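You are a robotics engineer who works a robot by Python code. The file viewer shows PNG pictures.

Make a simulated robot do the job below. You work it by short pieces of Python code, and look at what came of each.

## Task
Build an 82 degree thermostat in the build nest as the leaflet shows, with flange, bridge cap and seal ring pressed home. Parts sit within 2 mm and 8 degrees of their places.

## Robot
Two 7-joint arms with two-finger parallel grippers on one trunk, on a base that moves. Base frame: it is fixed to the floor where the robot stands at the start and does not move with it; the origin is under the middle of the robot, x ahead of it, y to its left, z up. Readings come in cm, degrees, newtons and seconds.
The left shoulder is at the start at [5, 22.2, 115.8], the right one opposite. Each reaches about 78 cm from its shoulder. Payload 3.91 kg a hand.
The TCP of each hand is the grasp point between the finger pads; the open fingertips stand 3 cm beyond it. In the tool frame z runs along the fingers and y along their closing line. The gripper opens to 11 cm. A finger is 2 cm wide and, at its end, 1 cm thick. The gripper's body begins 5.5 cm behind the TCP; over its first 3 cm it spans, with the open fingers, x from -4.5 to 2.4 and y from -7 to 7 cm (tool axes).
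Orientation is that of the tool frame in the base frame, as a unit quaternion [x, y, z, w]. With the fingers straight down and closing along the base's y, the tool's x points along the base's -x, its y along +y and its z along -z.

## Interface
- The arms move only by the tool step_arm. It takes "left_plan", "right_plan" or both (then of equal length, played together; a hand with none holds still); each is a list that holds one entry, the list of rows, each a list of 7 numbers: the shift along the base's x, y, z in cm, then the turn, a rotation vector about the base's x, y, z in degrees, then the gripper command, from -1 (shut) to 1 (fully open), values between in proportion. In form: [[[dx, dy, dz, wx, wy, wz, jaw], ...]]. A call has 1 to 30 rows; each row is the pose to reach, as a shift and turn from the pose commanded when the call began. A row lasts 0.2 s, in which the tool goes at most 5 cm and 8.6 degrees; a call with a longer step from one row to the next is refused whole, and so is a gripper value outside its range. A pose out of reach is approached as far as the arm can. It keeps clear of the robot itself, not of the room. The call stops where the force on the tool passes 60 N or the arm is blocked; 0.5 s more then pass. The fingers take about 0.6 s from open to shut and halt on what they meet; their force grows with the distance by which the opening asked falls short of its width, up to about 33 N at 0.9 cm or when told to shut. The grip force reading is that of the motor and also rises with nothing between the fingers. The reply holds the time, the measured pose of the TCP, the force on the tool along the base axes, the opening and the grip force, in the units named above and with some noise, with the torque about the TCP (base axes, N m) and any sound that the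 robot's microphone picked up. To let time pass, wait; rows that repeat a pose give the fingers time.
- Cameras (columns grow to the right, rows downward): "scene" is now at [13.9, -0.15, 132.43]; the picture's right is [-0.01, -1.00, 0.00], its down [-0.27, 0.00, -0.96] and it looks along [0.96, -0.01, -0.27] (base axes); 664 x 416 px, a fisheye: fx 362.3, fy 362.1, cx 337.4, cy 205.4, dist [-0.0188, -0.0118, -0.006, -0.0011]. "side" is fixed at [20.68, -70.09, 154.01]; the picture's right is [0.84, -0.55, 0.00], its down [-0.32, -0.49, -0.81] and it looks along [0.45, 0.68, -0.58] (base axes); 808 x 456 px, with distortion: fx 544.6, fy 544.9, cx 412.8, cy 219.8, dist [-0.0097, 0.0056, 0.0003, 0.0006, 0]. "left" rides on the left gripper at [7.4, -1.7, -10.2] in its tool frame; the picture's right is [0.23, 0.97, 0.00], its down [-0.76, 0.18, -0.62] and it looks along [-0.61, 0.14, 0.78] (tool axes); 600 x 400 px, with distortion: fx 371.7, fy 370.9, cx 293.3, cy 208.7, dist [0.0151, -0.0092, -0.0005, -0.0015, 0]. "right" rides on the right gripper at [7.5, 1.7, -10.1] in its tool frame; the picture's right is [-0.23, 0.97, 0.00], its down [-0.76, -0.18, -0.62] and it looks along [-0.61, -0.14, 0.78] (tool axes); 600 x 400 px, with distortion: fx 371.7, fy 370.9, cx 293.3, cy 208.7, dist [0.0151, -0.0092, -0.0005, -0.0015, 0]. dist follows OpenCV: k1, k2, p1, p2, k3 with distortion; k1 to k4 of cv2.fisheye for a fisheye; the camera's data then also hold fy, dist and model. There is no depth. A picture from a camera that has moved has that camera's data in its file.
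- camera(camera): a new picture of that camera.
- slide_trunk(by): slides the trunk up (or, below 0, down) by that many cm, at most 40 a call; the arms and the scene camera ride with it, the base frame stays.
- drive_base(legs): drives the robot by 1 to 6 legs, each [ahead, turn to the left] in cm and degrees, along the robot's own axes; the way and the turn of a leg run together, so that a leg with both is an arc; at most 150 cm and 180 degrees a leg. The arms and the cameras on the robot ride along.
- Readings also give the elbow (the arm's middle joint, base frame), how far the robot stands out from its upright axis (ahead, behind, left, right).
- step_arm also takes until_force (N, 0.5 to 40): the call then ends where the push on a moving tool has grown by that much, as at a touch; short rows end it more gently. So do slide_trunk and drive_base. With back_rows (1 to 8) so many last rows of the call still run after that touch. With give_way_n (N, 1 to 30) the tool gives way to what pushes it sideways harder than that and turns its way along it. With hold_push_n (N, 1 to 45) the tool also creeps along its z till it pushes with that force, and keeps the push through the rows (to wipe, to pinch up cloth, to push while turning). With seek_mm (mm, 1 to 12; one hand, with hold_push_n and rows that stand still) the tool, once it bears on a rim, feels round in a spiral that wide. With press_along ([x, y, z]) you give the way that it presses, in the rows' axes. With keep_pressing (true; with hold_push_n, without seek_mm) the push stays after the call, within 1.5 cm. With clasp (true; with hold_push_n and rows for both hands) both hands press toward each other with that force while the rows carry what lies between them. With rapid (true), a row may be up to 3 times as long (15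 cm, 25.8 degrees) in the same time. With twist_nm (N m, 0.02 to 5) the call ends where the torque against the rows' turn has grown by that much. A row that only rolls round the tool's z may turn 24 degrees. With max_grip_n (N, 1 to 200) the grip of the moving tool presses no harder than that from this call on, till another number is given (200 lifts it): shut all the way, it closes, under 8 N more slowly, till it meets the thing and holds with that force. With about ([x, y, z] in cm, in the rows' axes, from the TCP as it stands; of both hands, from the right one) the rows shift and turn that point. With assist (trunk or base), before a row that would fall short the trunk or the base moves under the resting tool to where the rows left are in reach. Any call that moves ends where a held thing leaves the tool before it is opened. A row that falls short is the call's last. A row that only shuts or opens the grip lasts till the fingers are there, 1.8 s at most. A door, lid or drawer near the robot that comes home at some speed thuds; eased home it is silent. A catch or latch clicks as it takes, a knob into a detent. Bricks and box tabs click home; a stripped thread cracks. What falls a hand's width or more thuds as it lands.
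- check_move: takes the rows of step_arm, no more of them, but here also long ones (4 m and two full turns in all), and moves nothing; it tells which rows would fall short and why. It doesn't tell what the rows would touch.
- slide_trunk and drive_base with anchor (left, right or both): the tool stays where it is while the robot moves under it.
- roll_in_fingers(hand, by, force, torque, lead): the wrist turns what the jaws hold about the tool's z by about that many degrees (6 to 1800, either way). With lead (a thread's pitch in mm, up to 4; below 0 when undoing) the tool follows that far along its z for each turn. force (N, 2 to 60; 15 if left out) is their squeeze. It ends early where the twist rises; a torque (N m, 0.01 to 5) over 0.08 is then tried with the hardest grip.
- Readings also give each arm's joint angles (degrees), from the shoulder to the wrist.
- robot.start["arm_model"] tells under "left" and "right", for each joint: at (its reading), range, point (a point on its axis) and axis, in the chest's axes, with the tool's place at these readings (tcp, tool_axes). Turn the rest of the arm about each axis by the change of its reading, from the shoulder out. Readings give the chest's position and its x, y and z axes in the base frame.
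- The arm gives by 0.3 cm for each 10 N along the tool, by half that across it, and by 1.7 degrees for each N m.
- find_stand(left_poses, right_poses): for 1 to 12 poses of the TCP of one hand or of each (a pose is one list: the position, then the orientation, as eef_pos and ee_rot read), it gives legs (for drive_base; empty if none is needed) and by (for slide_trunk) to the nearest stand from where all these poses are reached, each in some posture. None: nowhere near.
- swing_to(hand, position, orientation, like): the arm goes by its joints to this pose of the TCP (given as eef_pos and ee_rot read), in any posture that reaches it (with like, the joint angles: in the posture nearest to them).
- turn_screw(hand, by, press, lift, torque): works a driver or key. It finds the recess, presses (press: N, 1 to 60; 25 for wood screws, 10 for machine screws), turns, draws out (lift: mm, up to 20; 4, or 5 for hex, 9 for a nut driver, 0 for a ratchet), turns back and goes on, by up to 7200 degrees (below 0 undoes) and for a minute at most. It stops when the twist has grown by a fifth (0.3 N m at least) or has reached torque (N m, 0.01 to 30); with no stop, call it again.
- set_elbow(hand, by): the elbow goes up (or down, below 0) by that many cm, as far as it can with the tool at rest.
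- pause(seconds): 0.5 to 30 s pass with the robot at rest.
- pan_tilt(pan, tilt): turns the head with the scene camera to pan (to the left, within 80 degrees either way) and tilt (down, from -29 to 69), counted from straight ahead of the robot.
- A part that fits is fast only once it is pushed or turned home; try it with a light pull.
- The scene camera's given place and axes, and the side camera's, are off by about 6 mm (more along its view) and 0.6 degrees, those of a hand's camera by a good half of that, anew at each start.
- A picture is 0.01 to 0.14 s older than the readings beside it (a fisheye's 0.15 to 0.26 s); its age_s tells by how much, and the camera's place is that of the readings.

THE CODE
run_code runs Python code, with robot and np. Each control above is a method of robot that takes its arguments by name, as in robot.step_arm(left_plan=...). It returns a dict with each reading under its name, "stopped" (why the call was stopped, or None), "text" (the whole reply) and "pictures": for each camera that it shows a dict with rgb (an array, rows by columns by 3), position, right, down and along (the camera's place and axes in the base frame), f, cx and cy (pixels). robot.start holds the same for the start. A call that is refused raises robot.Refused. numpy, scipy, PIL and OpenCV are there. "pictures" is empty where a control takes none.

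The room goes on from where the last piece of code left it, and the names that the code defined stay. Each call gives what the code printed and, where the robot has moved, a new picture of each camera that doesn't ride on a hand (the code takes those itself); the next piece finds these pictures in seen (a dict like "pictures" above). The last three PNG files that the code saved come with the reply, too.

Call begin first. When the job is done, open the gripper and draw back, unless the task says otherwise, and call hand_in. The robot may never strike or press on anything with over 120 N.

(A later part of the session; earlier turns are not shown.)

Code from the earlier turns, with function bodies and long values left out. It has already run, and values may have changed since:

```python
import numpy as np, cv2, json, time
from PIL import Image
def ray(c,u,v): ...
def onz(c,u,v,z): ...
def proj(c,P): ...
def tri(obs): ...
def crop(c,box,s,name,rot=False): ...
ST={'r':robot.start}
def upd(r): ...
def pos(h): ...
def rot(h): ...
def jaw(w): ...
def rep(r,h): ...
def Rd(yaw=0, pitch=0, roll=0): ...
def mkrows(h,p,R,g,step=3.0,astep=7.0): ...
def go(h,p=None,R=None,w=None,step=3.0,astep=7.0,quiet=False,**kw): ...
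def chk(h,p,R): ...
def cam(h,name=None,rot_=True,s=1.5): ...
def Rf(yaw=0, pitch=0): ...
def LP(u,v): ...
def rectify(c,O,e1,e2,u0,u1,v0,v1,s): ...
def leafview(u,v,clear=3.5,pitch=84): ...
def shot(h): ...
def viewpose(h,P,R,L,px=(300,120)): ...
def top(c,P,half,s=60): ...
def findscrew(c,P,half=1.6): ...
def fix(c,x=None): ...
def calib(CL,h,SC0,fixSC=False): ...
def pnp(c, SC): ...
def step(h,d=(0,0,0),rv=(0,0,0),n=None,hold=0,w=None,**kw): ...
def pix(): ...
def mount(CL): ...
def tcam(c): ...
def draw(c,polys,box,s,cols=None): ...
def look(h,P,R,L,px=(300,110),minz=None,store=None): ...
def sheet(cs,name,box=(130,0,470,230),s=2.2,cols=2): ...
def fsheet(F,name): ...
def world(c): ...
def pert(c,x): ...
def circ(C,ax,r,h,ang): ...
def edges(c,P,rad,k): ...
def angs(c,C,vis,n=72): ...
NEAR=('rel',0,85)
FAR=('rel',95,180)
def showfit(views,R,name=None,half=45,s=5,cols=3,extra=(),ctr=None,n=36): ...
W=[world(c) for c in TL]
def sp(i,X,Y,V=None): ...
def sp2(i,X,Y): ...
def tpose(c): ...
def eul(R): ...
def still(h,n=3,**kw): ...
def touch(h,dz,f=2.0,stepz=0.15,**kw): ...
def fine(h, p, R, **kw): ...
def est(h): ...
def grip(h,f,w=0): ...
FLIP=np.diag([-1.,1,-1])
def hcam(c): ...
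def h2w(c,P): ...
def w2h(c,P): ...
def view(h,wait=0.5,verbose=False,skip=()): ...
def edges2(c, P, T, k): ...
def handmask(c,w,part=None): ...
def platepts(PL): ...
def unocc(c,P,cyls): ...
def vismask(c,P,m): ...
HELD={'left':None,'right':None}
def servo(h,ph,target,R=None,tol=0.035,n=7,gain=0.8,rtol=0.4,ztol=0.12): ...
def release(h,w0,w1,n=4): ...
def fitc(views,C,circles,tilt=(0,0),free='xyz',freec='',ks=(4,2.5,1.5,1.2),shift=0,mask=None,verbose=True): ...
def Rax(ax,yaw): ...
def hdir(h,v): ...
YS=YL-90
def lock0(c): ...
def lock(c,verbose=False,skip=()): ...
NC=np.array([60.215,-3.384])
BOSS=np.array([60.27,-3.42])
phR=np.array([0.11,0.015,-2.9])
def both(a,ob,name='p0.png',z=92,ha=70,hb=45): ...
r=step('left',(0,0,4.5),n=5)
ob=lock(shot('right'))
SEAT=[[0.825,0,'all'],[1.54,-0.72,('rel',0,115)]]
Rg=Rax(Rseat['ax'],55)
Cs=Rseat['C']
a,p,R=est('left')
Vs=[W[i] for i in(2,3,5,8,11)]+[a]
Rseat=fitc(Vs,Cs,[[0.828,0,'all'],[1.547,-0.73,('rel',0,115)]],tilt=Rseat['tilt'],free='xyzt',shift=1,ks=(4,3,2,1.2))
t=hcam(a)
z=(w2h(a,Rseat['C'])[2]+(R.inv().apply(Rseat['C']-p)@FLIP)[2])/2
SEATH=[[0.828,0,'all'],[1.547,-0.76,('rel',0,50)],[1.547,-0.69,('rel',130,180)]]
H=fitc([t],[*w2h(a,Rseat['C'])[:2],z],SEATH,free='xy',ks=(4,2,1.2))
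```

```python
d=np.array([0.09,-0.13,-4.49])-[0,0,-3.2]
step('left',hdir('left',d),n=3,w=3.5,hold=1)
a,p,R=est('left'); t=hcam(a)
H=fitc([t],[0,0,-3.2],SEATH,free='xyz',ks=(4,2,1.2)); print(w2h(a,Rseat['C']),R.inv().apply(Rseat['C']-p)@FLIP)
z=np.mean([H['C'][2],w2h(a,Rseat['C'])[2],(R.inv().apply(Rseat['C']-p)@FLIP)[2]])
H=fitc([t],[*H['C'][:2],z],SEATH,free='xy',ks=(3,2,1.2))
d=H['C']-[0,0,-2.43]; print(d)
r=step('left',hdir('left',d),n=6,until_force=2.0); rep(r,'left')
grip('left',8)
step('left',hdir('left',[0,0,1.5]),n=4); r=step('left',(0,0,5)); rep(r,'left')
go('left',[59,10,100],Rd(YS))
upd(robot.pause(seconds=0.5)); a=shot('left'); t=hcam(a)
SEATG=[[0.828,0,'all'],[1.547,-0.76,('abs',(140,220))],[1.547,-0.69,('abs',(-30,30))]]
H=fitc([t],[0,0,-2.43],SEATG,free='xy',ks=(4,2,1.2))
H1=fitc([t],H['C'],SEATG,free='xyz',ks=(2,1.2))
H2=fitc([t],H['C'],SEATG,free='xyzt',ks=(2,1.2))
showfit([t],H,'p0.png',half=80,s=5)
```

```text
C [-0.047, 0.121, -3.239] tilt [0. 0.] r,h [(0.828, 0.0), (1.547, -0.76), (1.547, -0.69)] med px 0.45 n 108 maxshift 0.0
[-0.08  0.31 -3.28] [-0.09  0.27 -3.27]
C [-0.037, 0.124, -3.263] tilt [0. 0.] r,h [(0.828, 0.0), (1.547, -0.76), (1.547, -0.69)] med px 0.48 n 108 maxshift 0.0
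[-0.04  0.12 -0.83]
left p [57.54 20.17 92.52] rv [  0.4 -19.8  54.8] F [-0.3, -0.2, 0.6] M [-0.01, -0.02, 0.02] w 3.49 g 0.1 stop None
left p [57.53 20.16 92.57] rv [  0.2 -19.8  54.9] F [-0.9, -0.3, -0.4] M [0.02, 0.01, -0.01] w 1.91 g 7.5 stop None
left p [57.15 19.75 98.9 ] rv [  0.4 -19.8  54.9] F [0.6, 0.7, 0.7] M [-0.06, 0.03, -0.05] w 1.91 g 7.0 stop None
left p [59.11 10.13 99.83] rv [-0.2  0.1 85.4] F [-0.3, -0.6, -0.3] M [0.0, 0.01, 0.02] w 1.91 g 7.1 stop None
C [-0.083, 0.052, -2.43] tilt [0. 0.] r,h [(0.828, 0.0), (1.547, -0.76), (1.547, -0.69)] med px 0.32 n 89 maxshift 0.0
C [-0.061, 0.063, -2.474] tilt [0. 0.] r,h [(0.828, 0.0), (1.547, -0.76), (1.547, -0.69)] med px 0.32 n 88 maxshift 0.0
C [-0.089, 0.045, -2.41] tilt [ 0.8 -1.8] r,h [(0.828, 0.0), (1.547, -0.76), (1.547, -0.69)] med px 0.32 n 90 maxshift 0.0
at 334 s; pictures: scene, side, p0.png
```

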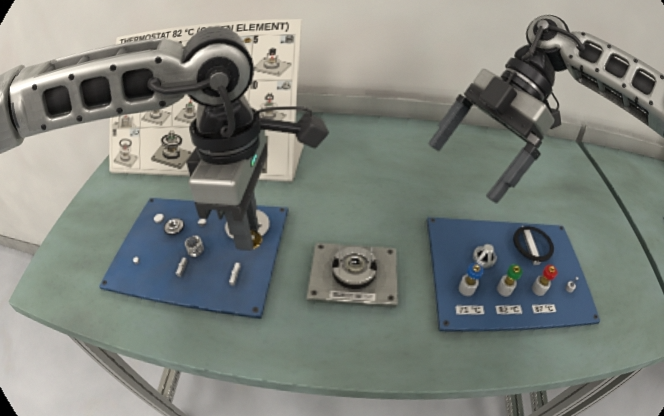

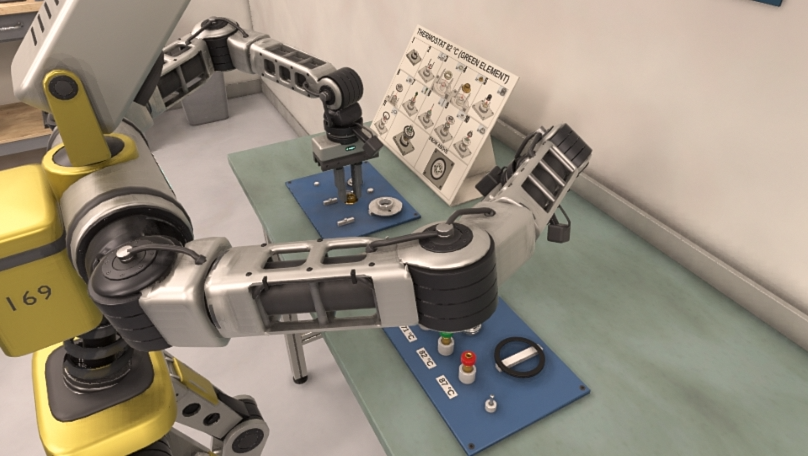

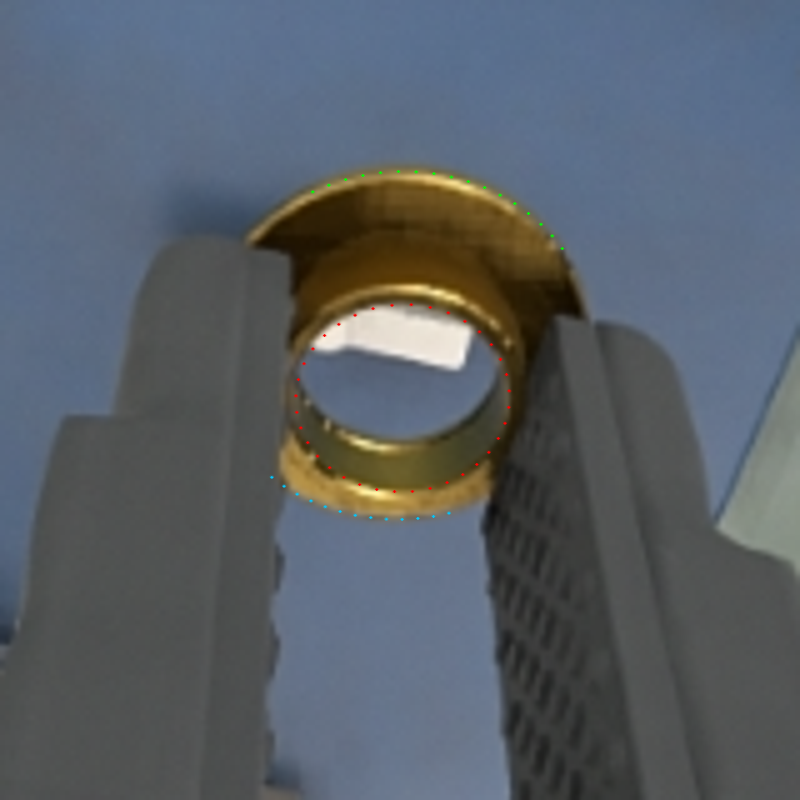

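```python
BOSS=np.array([60.2,-3.35]); HELD['left']=(1.65,2.3,3.3)
phS=np.array([-0.075,0.04,-3.25])
go('left',[60.25,-3.2,99.5],Rd(YS))
a=servo('left',phS,[*BOSS,94.8],Rd(YS),n=3,tol=0.08)
ob=lock(shot('right'),True)
Ct=h2w(a,[-0.075,0.04,-2.45]); print(Ct)
Rr=fitc([a,ob],Ct,[[0.828,0,'all',(0,)],[1.547,-0.76,('rel',0,40),(0,)],[1.547,-0.79,('rel',0,60),(1,)],[1.547,-0.69,('rel',150,180),(0,)]],free='xyz',ks=(3,2,1.2)); print(w2h(a,Rr['C']))
showfit([a,ob],Rr,'p0.png',half=50,s=7)
```

```text
left p [60.   -3.44 99.76] rv [ 0.3 -0.2 85.4] F [-0.4, -0.8, -0.3] M [0.04, -0.01, -0.01] w 1.91 g 6.9 stop None
  0 (1, 68) err [0.273, 0.177, -1.629] rv [-0.18 -0.17 -0.25] tcp [59.98 -3.47 99.68]
  1 (1, 69) err [-0.04, 0.002, -0.053] rv [-0.31 -0.02 -0.19] tcp [60.29 -3.3  98.1 ]
lock (3, 88) [ 0.15  0.02 -0.11  0.18  0.26  0.37] med 0.23
[60.24 -3.36 95.65]
C [60.292, -3.528, 96.003] tilt [0. 0.] r,h [(0.828, 0.0), (1.547, -0.76), (1.547, -0.79), (1.547, -0.69)] med px 0.32 n 113 maxshift 0.0
[-0.24 -0.02 -2.1 ]
at 337 s; pictures: scene, side, p0.png
```

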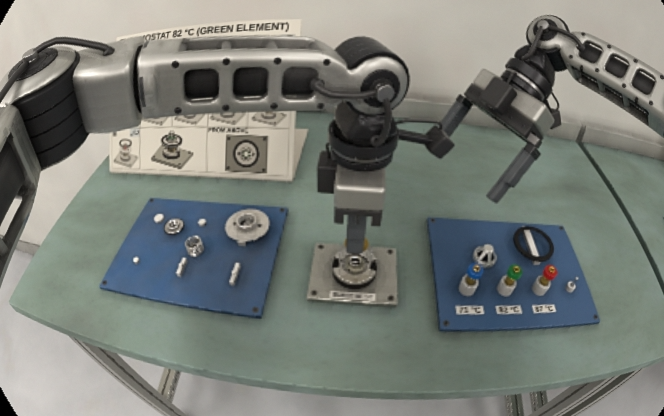

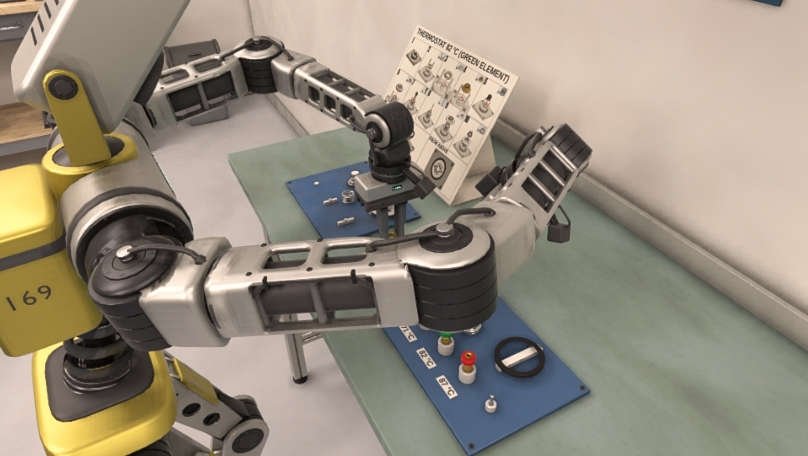

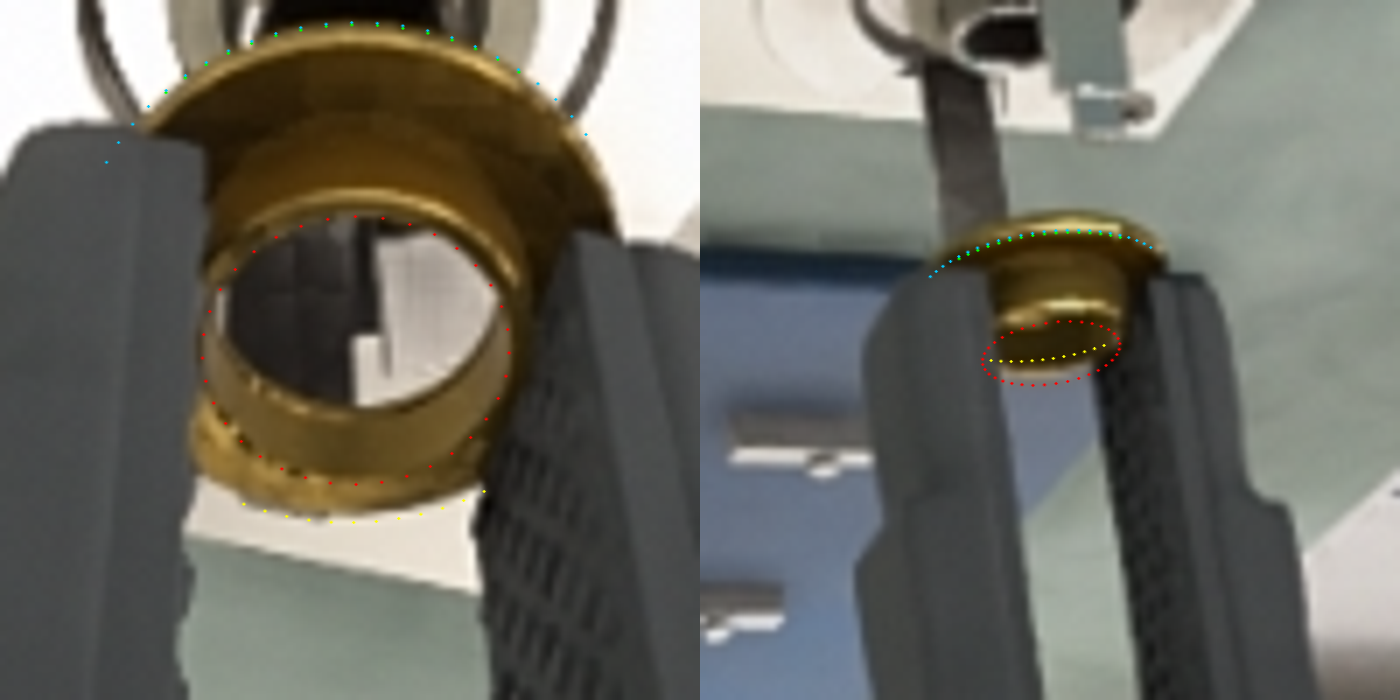

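```python
Rr['C']=Ct; showfit([a,ob],Rr,'p1.png',half=50,s=7)
r=step('left',(-0.02,0,-2.8),n=6,until_force=3); rep(r,'left')
a=servo('left',phS,[*BOSS,91.8],Rd(YS),n=5,tol=0.05)
r=touch('left',1.1,f=2.0,stepz=0.07)
a=view('left'); print(h2w(a,phS)-[*BOSS,0]); rep(ST['r'],'left')
ob=lock(shot('right')); both(a,ob)
```

```text
left p [60.37 -3.08 95.24] rv [ 0.2 -0.3 85.4] F [0.5, 0.5, -1.1] M [0.03, -0.03, -0.06] w 1.91 g 7.0 stop None
  0 (1, 63) err [-0.03, -0.106, -0.233] rv [-0.22 -0.09 -0.26] tcp [60.28 -3.18 95.28]
  1 (2, 52) err [-0.05, 0.006, 0.026] rv [-0.18 -0.1  -0.15] tcp [60.3  -3.3  95.02]
  2 (2, 57) err [-0.056, 0.004, 0.015] rv [-0.18 -0.09 -0.17] tcp [60.31 -3.29 95.04]
  3 (2, 59) err [0.037, 0.007, 0.012] rv [-0.22 -0.18 -0.23] tcp [60.22 -3.3  95.04]
left p [60.28 -3.17 94.31] rv [ 0.2 -0.2 85.4] F [0.1, -0.4, -0.8] M [0.02, 0.0, -0.01] w 1.91 g 6.5 stop stopped in row 12 (left hand): the force on the tool changed by as much as was asked; the commanded pose now lies on the row's line, as far along as the tool got
[-0.01  0.02 91.06]
left p [60.28 -3.17 94.31] rv [ 0.2 -0.2 85.4] F [0.7, 0.7, 0.2] M [-0.02, -0.01, -0.01] w 1.91 g 7.0 stop None
at 346 s; pictures: scene, side, p1.png, p0.png
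```

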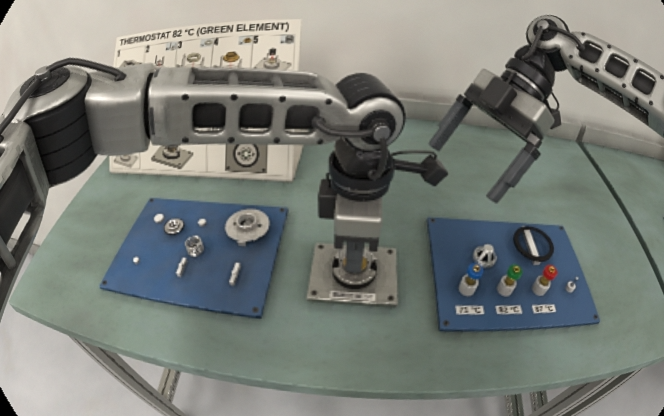

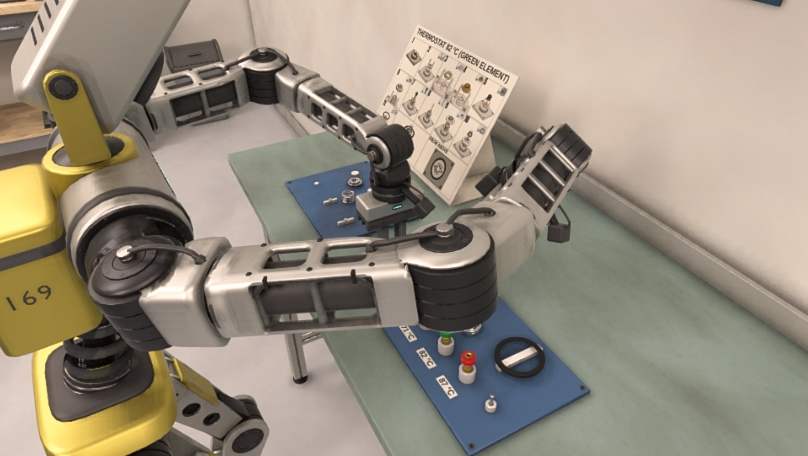

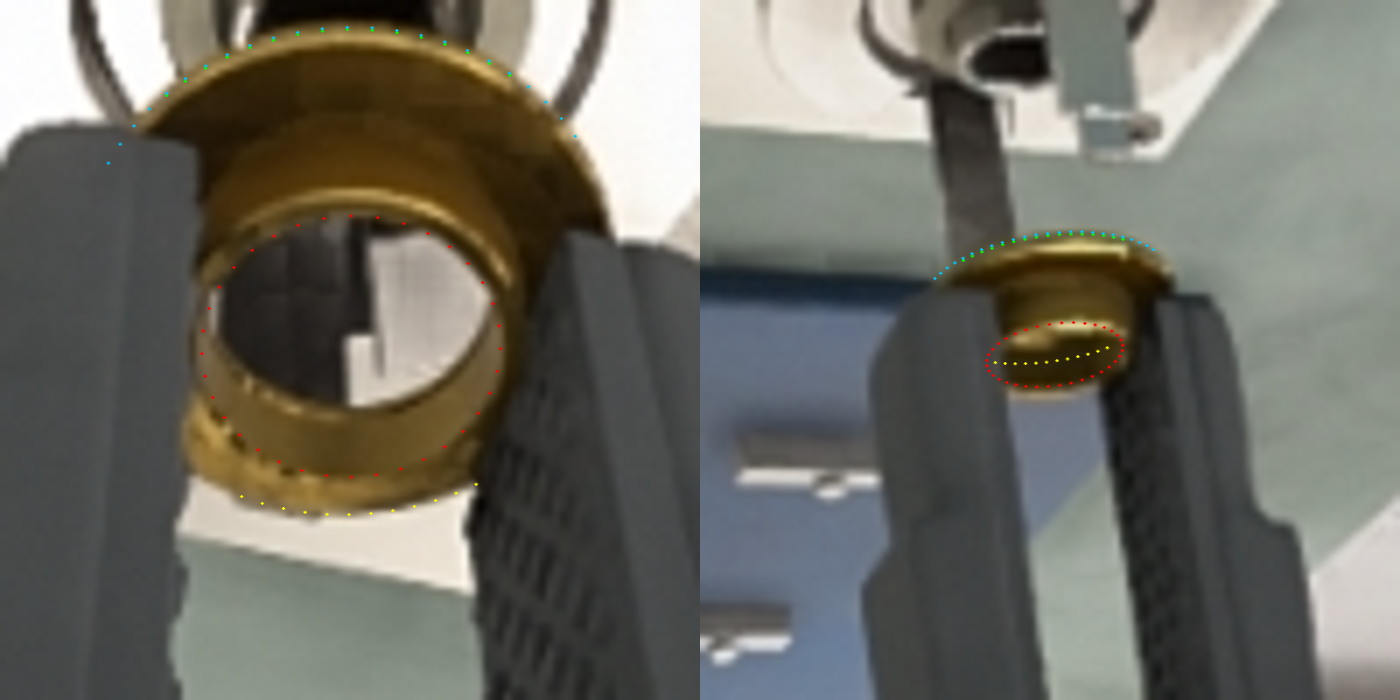

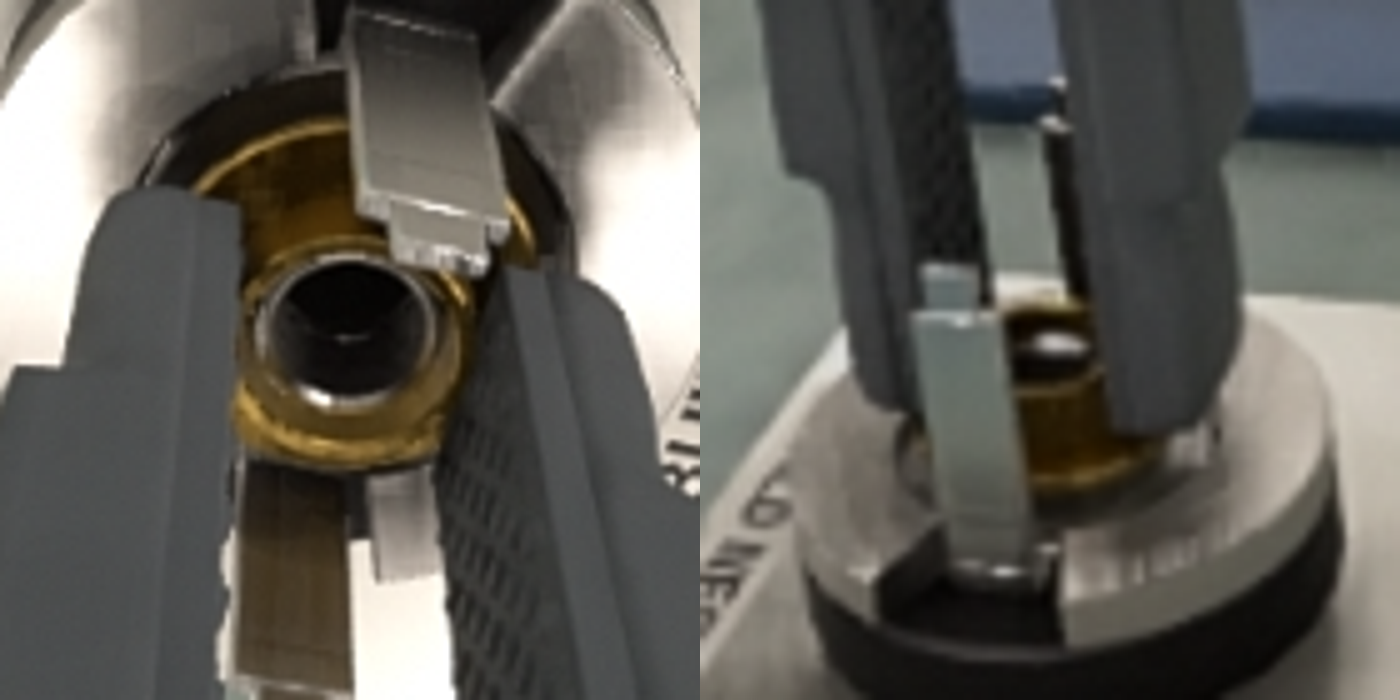

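```python
release('left',1.9,3.6,3); HELD['left']=None
r=step('left',(0,0,4.0),n=5); rep(r,'left')
step('left',(0,0,1.5),w=8)
a=view('left'); ob=lock(shot('right'))
Rs=fitc([a],[*BOSS,91.86],[[0.828,0,FAR],[1.547,-0.69,('abs',(-50,40),(130,220))]],free='xy',ks=(3,2,1.2))
Rs['circles'].append([0.98,0,'all'])
showfit([a,ob],Rs,'p0.png',half=50,s=7,n=18)
Vv=[W[i] for i in(1,6,9,10)]
Rv=fitc(Vv,[68.01,25.7,89.95],[[0.68,0,'all'],[1.05,0,FAR],[1.63,-0.45,('rel',0,130)],[1.78,-0.55,('rel',0,130)]],free='xyzt',freec='rh',shift=1,ks=(2,1.5,1.2))
showfit(Vv,Rv,'p1.png',half=48,s=5,cols=2,n=18)
Vp=[W[i] for i in(2,5,8,11)]
Rp=fitc(Vp,[63.52,20.57,90.75],[[1.27,0,FAR],[1.0,0,NEAR],[1.27,-1.8,NEAR]],free='xyz',freec='rh',shift=1,ks=(3,2,1.2))
showfit(Vp,Rp,'p2.png',half=48,s=5,cols=2,n=18)
```

```text
left p [60.28 -3.17 94.31] rv [ 0.2 -0.2 85.4] F [0.3, 0.3, 0.6] M [0.01, 0.0, 0.01] w 3.59 g 0.0 stop None
left p [60.26 -3.31 98.5 ] rv [ 0.2 -0.2 85.4] F [-0.2, 0.1, 0.4] M [0.03, -0.01, -0.02] w 3.59 g 0.1 stop None
C [60.194, -3.351, 91.86] tilt [0. 0.] r,h [(0.828, 0.0), (1.547, -0.69)] med px 0.33 n 66 maxshift 0.0
C [68.004, 25.699, 89.982] tilt [-0.2 -0. ] r,h [(0.743, 0.0), (1.171, -0.28), (1.669, -0.461), (1.826, -0.68)] med px 0.16 n 664 maxshift 0.9
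C [63.505, 20.608, 90.811] tilt [0. 0.] r,h [(1.265, 0.0), (1.057, 0.004), (1.216, -1.839)] med px 0.27 n 376 maxshift 1.3
at 349 s; pictures: scene, side, p0.png, p1.png, p2.png
```

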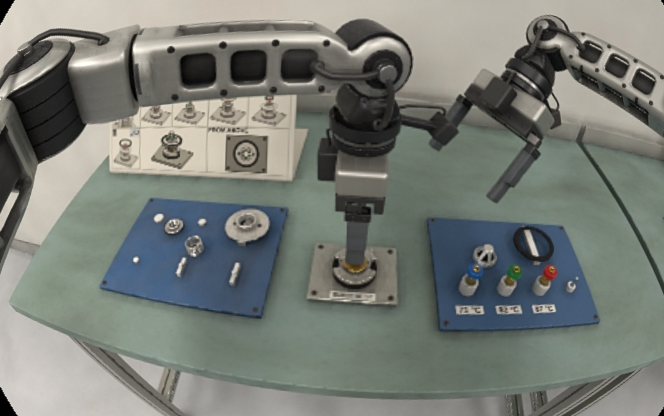

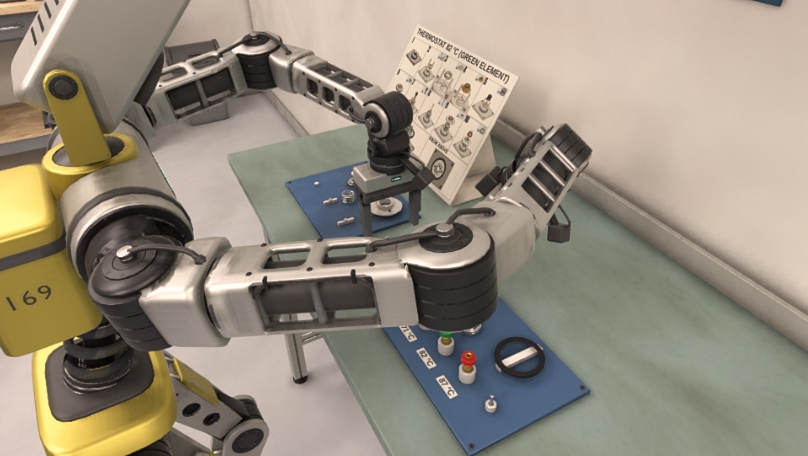

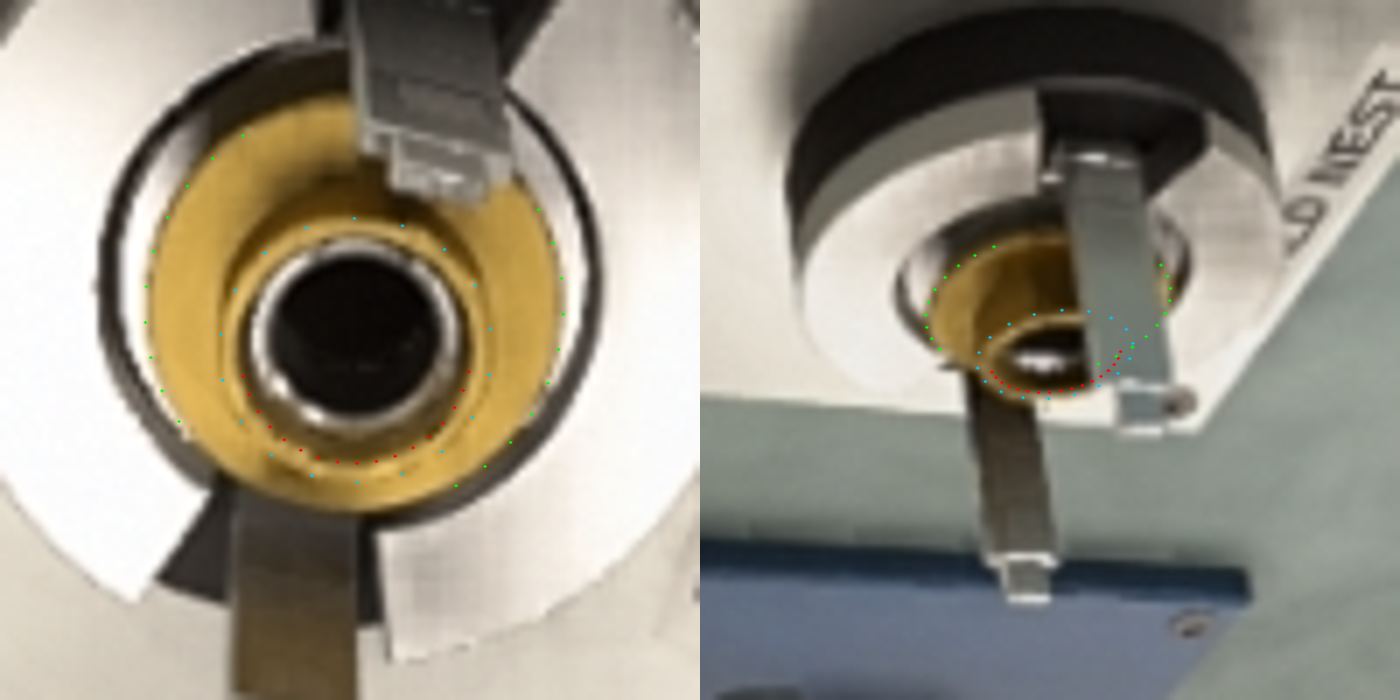

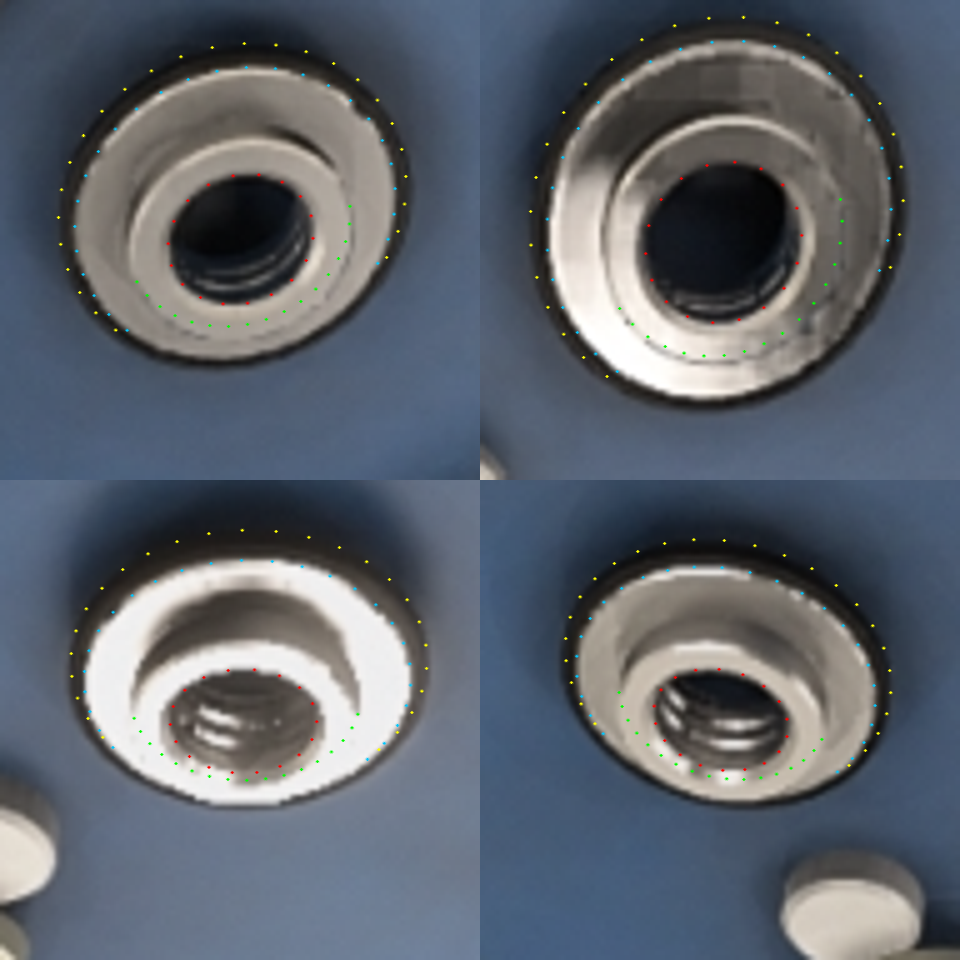

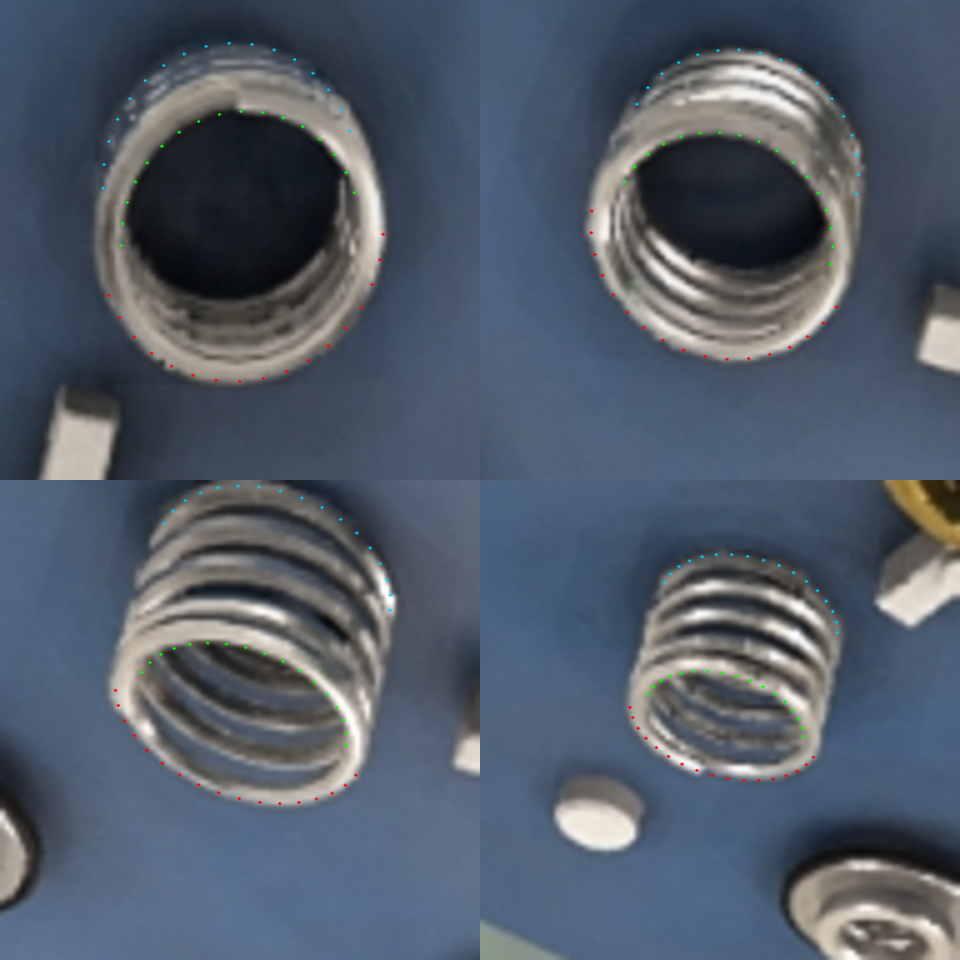

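```python
SEATC=Rs['C'][:2].copy()
go('left',[62,12,101],Rd(YS),quiet=True,w=4.2)
go('left',[63.5,20.6,98],Rd(YS),quiet=True)
go('left',[63.5,20.6,94.8],Rd(YS))
a,p,R=est('left'); t=hcam(a); z=90.81-p[2]
SPR=[[1.265,0,FAR],[1.057,0,NEAR],[1.216,-1.84,('rel',0,60)]]
H=fitc([t],[0,0,z],SPR,free='xy',ks=(4,3,2,1.2))
d=H['C']-[0,0,-2.1]; print(d)
r=step('left',hdir('left',d),n=7,until_force=2.5); rep(r,'left')
grip('left',6)
a0,p0,R0=est('left'); print(p0,eul(R0))
step('left',(0,0,1.5),n=4); r=step('left',(0,0,5)); rep(r,'left')
upd(robot.pause(seconds=0.5)); a=shot('left'); t=hcam(a)
SPRG=[[1.265,0,('rel',125,180)],[1.057,0,NEAR],[1.216,-1.84,('rel',0,55)]]
H=fitc([t],[0,0,90.81-p0[2]],SPRG,free='xy',ks=(4,2,1.2))
H2=fitc([t],H['C'],SPRG,free='xyzt',ks=(2,1.2))
showfit([t],H,'p0.png',half=80,s=5)
```

```text
left p [63.46 20.69 94.93] rv [ 0.  -0.2 85.1] F [0.3, -0.6, 0.5] M [-0.01, -0.02, 0.02] w 4.26 g 0.1 stop None
C [0.017, -0.155, -4.123] tilt [0. 0.] r,h [(1.265, 0.0), (1.057, 0.0), (1.216, -1.84)] med px 0.24 n 91 maxshift 0.0
[ 0.02 -0.15 -2.02]
left p [63.46 20.56 92.76] rv [ 0.  -0.2 85.1] F [1.0, 0.3, -0.4] M [0.04, 0.03, 0.01] w 4.26 g 0.0 stop None
left p [63.64 20.6  92.7 ] rv [-0.1  0.2 85.2] F [0.0, -0.3, -0.3] M [-0.02, 0.01, 0.01] w 2.55 g 6.9 stop None
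[63.58 20.65 92.72] [ 0.06  0.23 85.31]
left p [63.59 20.59 99.34] rv [-0.1  0.2 85.2] F [0.1, -0.6, 0.0] M [0.03, -0.01, 0.01] w 2.55 g 6.4 stop None
C [-0.092, 0.038, -1.908] tilt [0. 0.] r,h [(1.265, 0.0), (1.057, 0.0), (1.216, -1.84)] med px 0.54 n 61 maxshift 0.0
C [-0.102, 0.03, -1.886] tilt [-2.2 -0.9] r,h [(1.265, 0.0), (1.057, 0.0), (1.216, -1.84)] med px 0.25 n 70 maxshift 0.0
at 361 s; pictures: scene, side, p0.png
```

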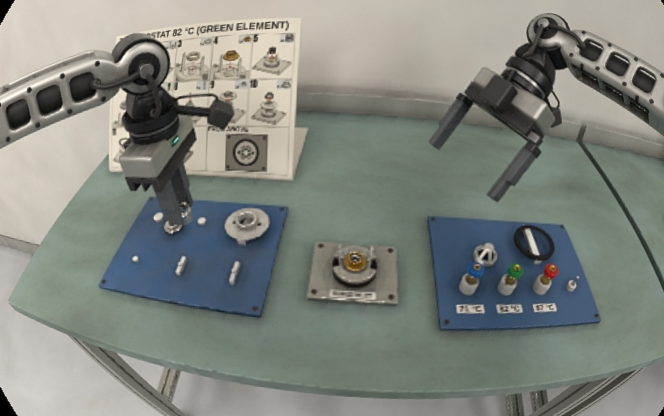

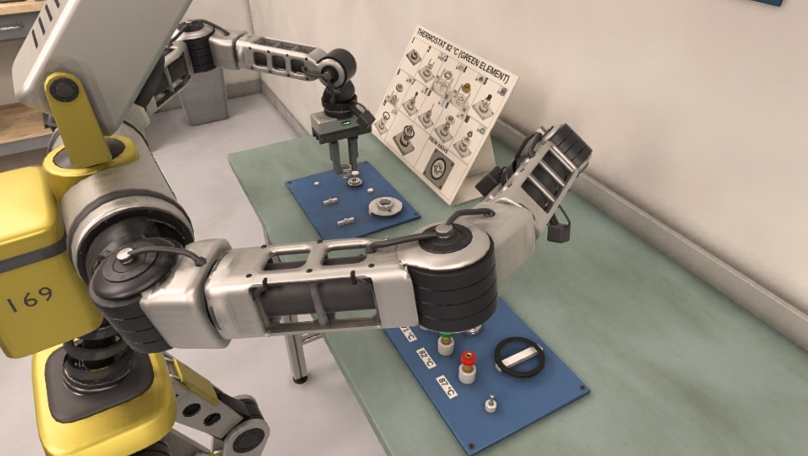

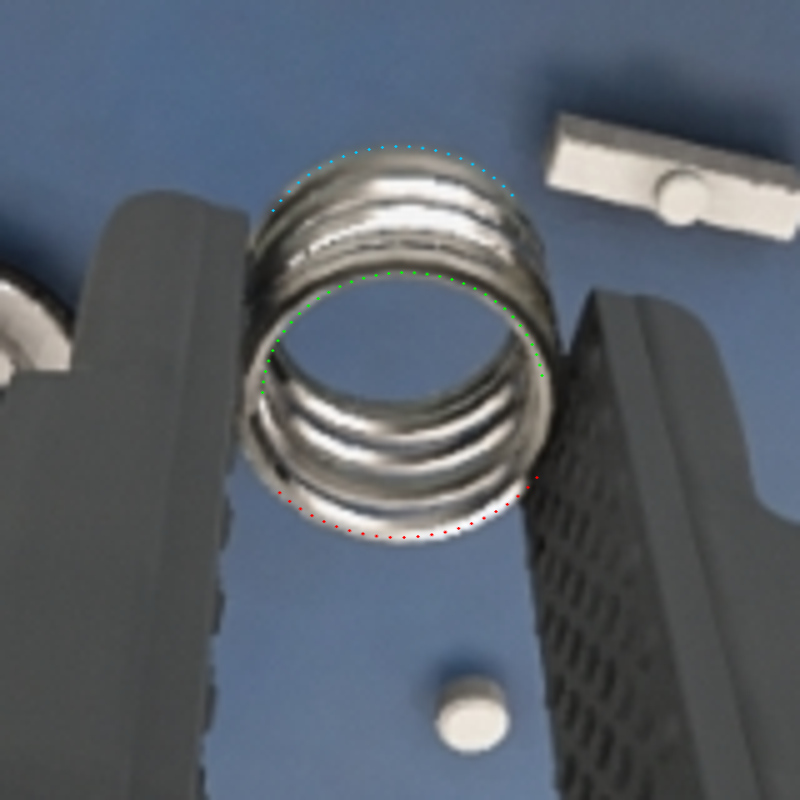

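```python
Hb=fitc([t],[-0.07,0.04,-3.72],[[1.29,0,('rel',0,55)],[1.07,0,('rel',130,180)]],free='xy',ks=(3,2,1.2))
Hb2=fitc([t],Hb['C'],[[1.29,0,('rel',0,55)],[1.07,0,('rel',130,180)]],free='xy',freec='r',ks=(2,1.2))
showfit([t],Hb,'p1.png',half=80,s=5)
phP=np.array([Hb['C'][0],Hb['C'][1],-3.82]); HELD['left']=(1.4,1.8,3.9)
go('left',[60.25,-3.2,100.3],Rd(YS))
a=servo('left',phP,[*SEATC,94.8],Rd(YS),n=3,tol=0.08)
r=step('left',(0,0,-2.4),n=6,until_force=3); rep(r,'left')
a=servo('left',phP,[*SEATC,92.15],Rd(YS),n=5,tol=0.05)
r=touch('left',1.3,f=2.0,stepz=0.07)
a=view('left'); print(h2w(a,phP)-[*SEATC,0]); rep(ST['r'],'left')
ob=lock(shot('right')); both(a,ob)
```

```text
C [0.019, 0.078, -3.72] tilt [0. 0.] r,h [(1.29, 0.0), (1.07, 0.0)] med px 0.39 n 31 maxshift 0.0
C [0.084, 0.114, -3.72] tilt [0. 0.] r,h [(1.351, 0.0), (0.956, 0.0)] med px 0.13 n 35 maxshift 0.0
left p [ 60.34  -3.13 100.4 ] rv [ 0.4 -0.1 85.4] F [-0.7, -0.1, -0.5] M [0.03, -0.05, 0.04] w 2.55 g 5.8 stop None
  0 (0, 65) err [0.117, -0.28, -1.752] rv [ 0.07 -0.17 -0.14] tcp [ 60.17  -3.09 100.37]
  1 (0, 60) err [-0.117, 0.042, 0.025] rv [-0.06 -0.3  -0.07] tcp [60.41 -3.42 98.59]
  2 (0, 63) err [-0.018, 0.028, 0.009] rv [ 0.06 -0.27 -0.1 ] tcp [60.31 -3.4  98.61]
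left p [60.27 -3.25 96.13] rv [ 0.3  0.  85.4] F [-0.2, -0.2, 0.2] M [-0.02, 0.0, 0.04] w 2.55 g 6.6 stop None
  0 (0, 51) err [0.077, -0.186, -0.134] rv [-0.1  -0.23 -0.07] tcp [60.21 -3.2  96.1 ]
  1 (1, 58) err [-0.026, 0.089, -0.028] rv [-0.   -0.28 -0.02] tcp [60.32 -3.47 96.  ]
  2 (1, 59) err [-0.026, 0.086, -0.03] rv [ 0.   -0.27 -0.02] tcp [60.31 -3.46 96.  ]
  3 (1, 60) err [0.056, 0.066, -0.018] rv [-0.04 -0.29 -0.11] tcp [60.23 -3.45 95.99]
  4 (0, 61) err [0.062, -0.036, -0.003] rv [ 0.   -0.28 -0.09] tcp [60.23 -3.34 95.97]
left p [60.47 -3.22 95.28] rv [ 0.2  0.1 85.4] F [-0.9, 0.0, 1.1] M [0.02, 0.03, -0.01] w 2.55 g 6.6 stop stopped in row 16 (left hand): the force on the tool changed by as much as was asked; the commanded pose now lies on the row's line, as far along as the tool got
[ 0.05  0.06 91.29]
left p [60.47 -3.23 95.28] rv [ 0.2  0.1 85.4] F [0.0, 0.2, 0.0] M [0.0, -0.03, 0.0] w 2.55 g 5.8 stop None
at 377 s; pictures: scene, side, p1.png, p0.png
```

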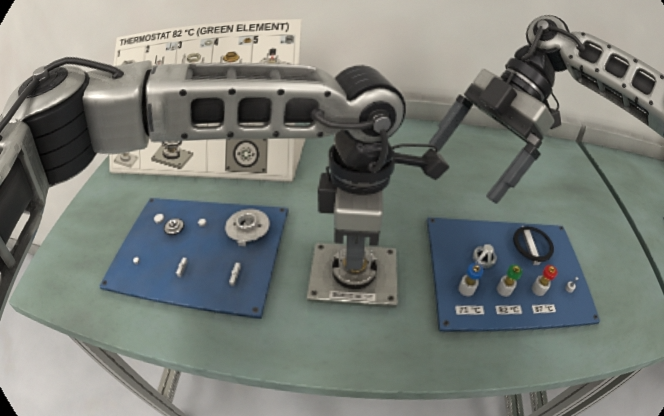

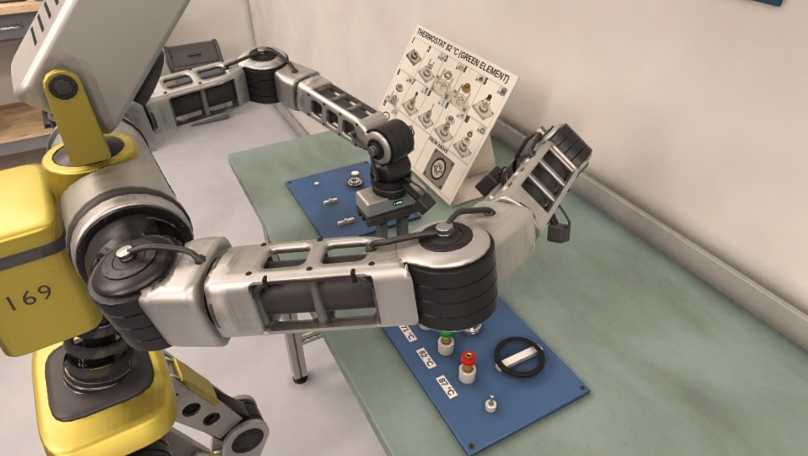

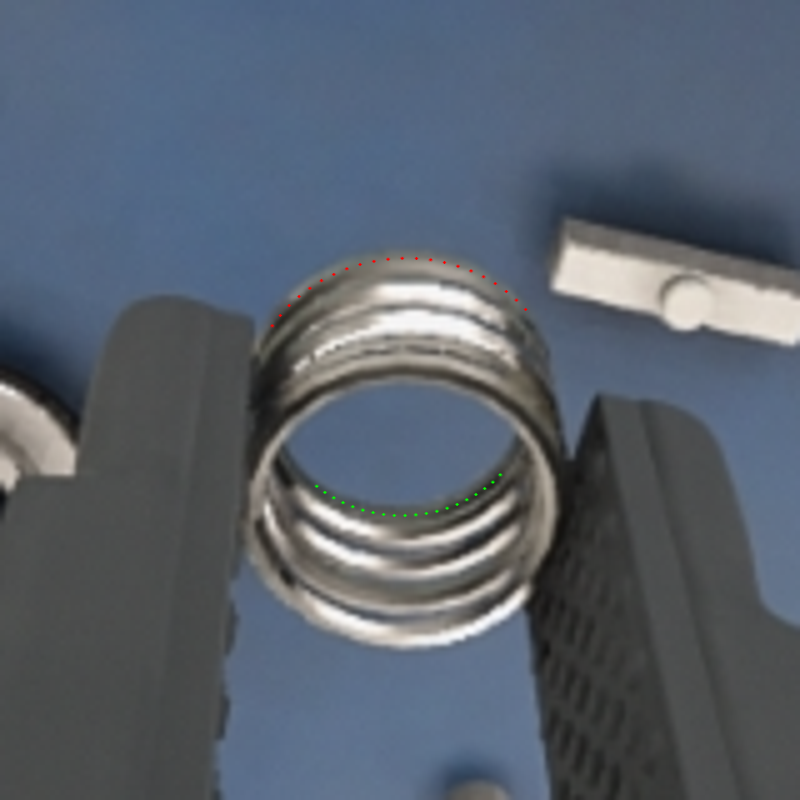

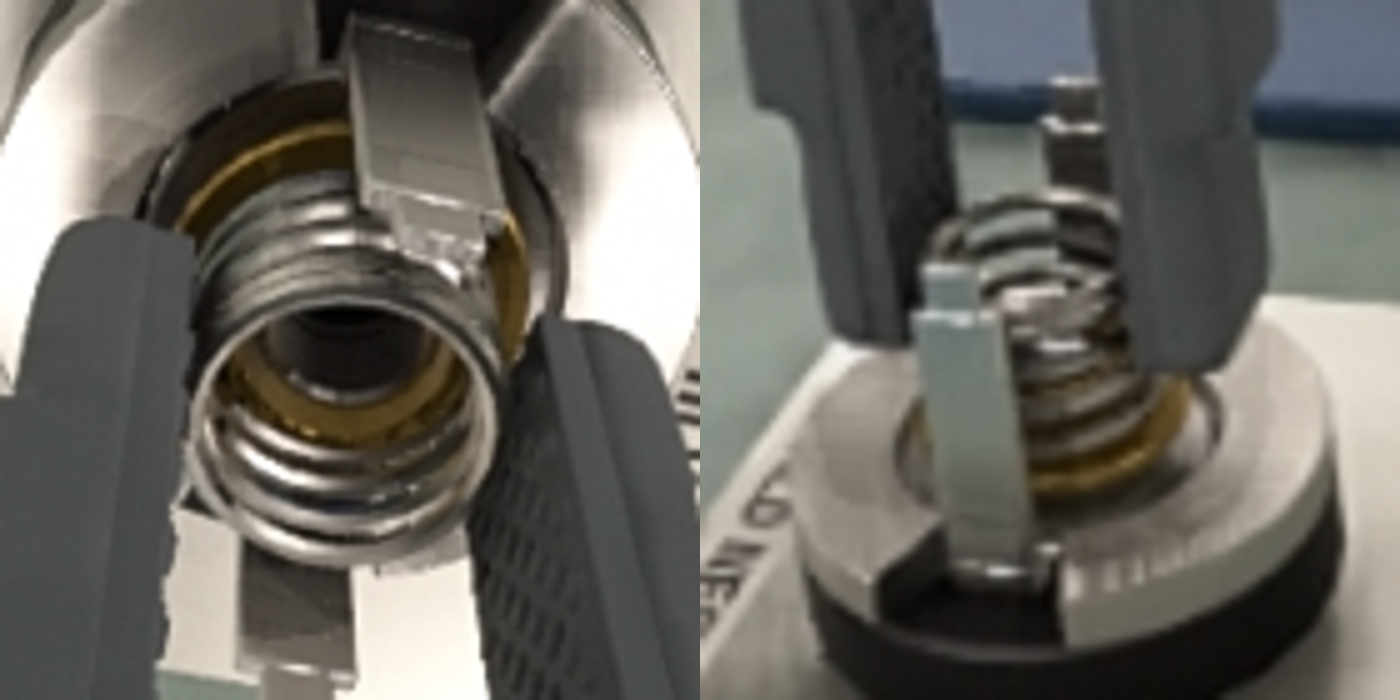

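```python
release('left',2.55,4.0,3); HELD['left']=None
r=step('left',(0,0,3.5),n=5); rep(r,'left')
step('left',(0,0,1.5),w=8)
a=view('left'); ob=lock(shot('right'))
Rp2=fitc([a,ob],[*SEATC,93.15],[[1.29,0,('rel',120,180)],[1.057,0,NEAR,(0,)]],free='xyz',ks=(3,2,1.2))
Rp2['circles'].append([1.29,-1.82,NEAR])
showfit([a,ob],Rp2,'p0.png',half=50,s=7,n=18)
go('left',[66,15,101],Rd(YS),quiet=True,w=4.2)
go('left',[68.0,25.7,98],Rd(YS),quiet=True)
go('left',[68.0,25.7,94.0],Rd(YS))
a,p,R=est('left'); t=hcam(a); z=89.98-p[2]
VAL=[[0.743,0,'all'],[1.669,-0.461,('rel',0,130)]]
H=fitc([t],[0,0,z],VAL,free='xy',ks=(4,3,2,1.2))
H['circles'].append([1.1,0.06,'all'])
showfit([t],H,'p1.png',half=80,s=5)
```

```text
left p [60.47 -3.23 95.28] rv [ 0.2  0.1 85.4] F [0.0, 0.6, -0.5] M [0.0, -0.01, 0.0] w 4.04 g 0.1 stop None
left p [60.39 -3.26 98.67] rv [ 0.2  0.1 85.4] F [-0.5, 0.0, -0.1] M [0.01, -0.03, 0.03] w 4.04 g 0.2 stop None
C [60.255, -3.274, 93.02] tilt [0. 0.] r,h [(1.29, 0.0), (1.057, 0.0)] med px 0.28 n 79 maxshift 0.0
left p [67.9  25.58 93.84] rv [-0.1 -0.1 85.2] F [-0.3, 0.1, -0.1] M [-0.04, -0.01, -0.01] w 4.32 g 0.0 stop None
C [0.037, -0.061, -3.983] tilt [0. 0.] r,h [(0.743, 0.0), (1.669, -0.461)] med px 0.34 n 61 maxshift 0.0
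at 385 s; pictures: scene, side, p0.png, p1.png
```

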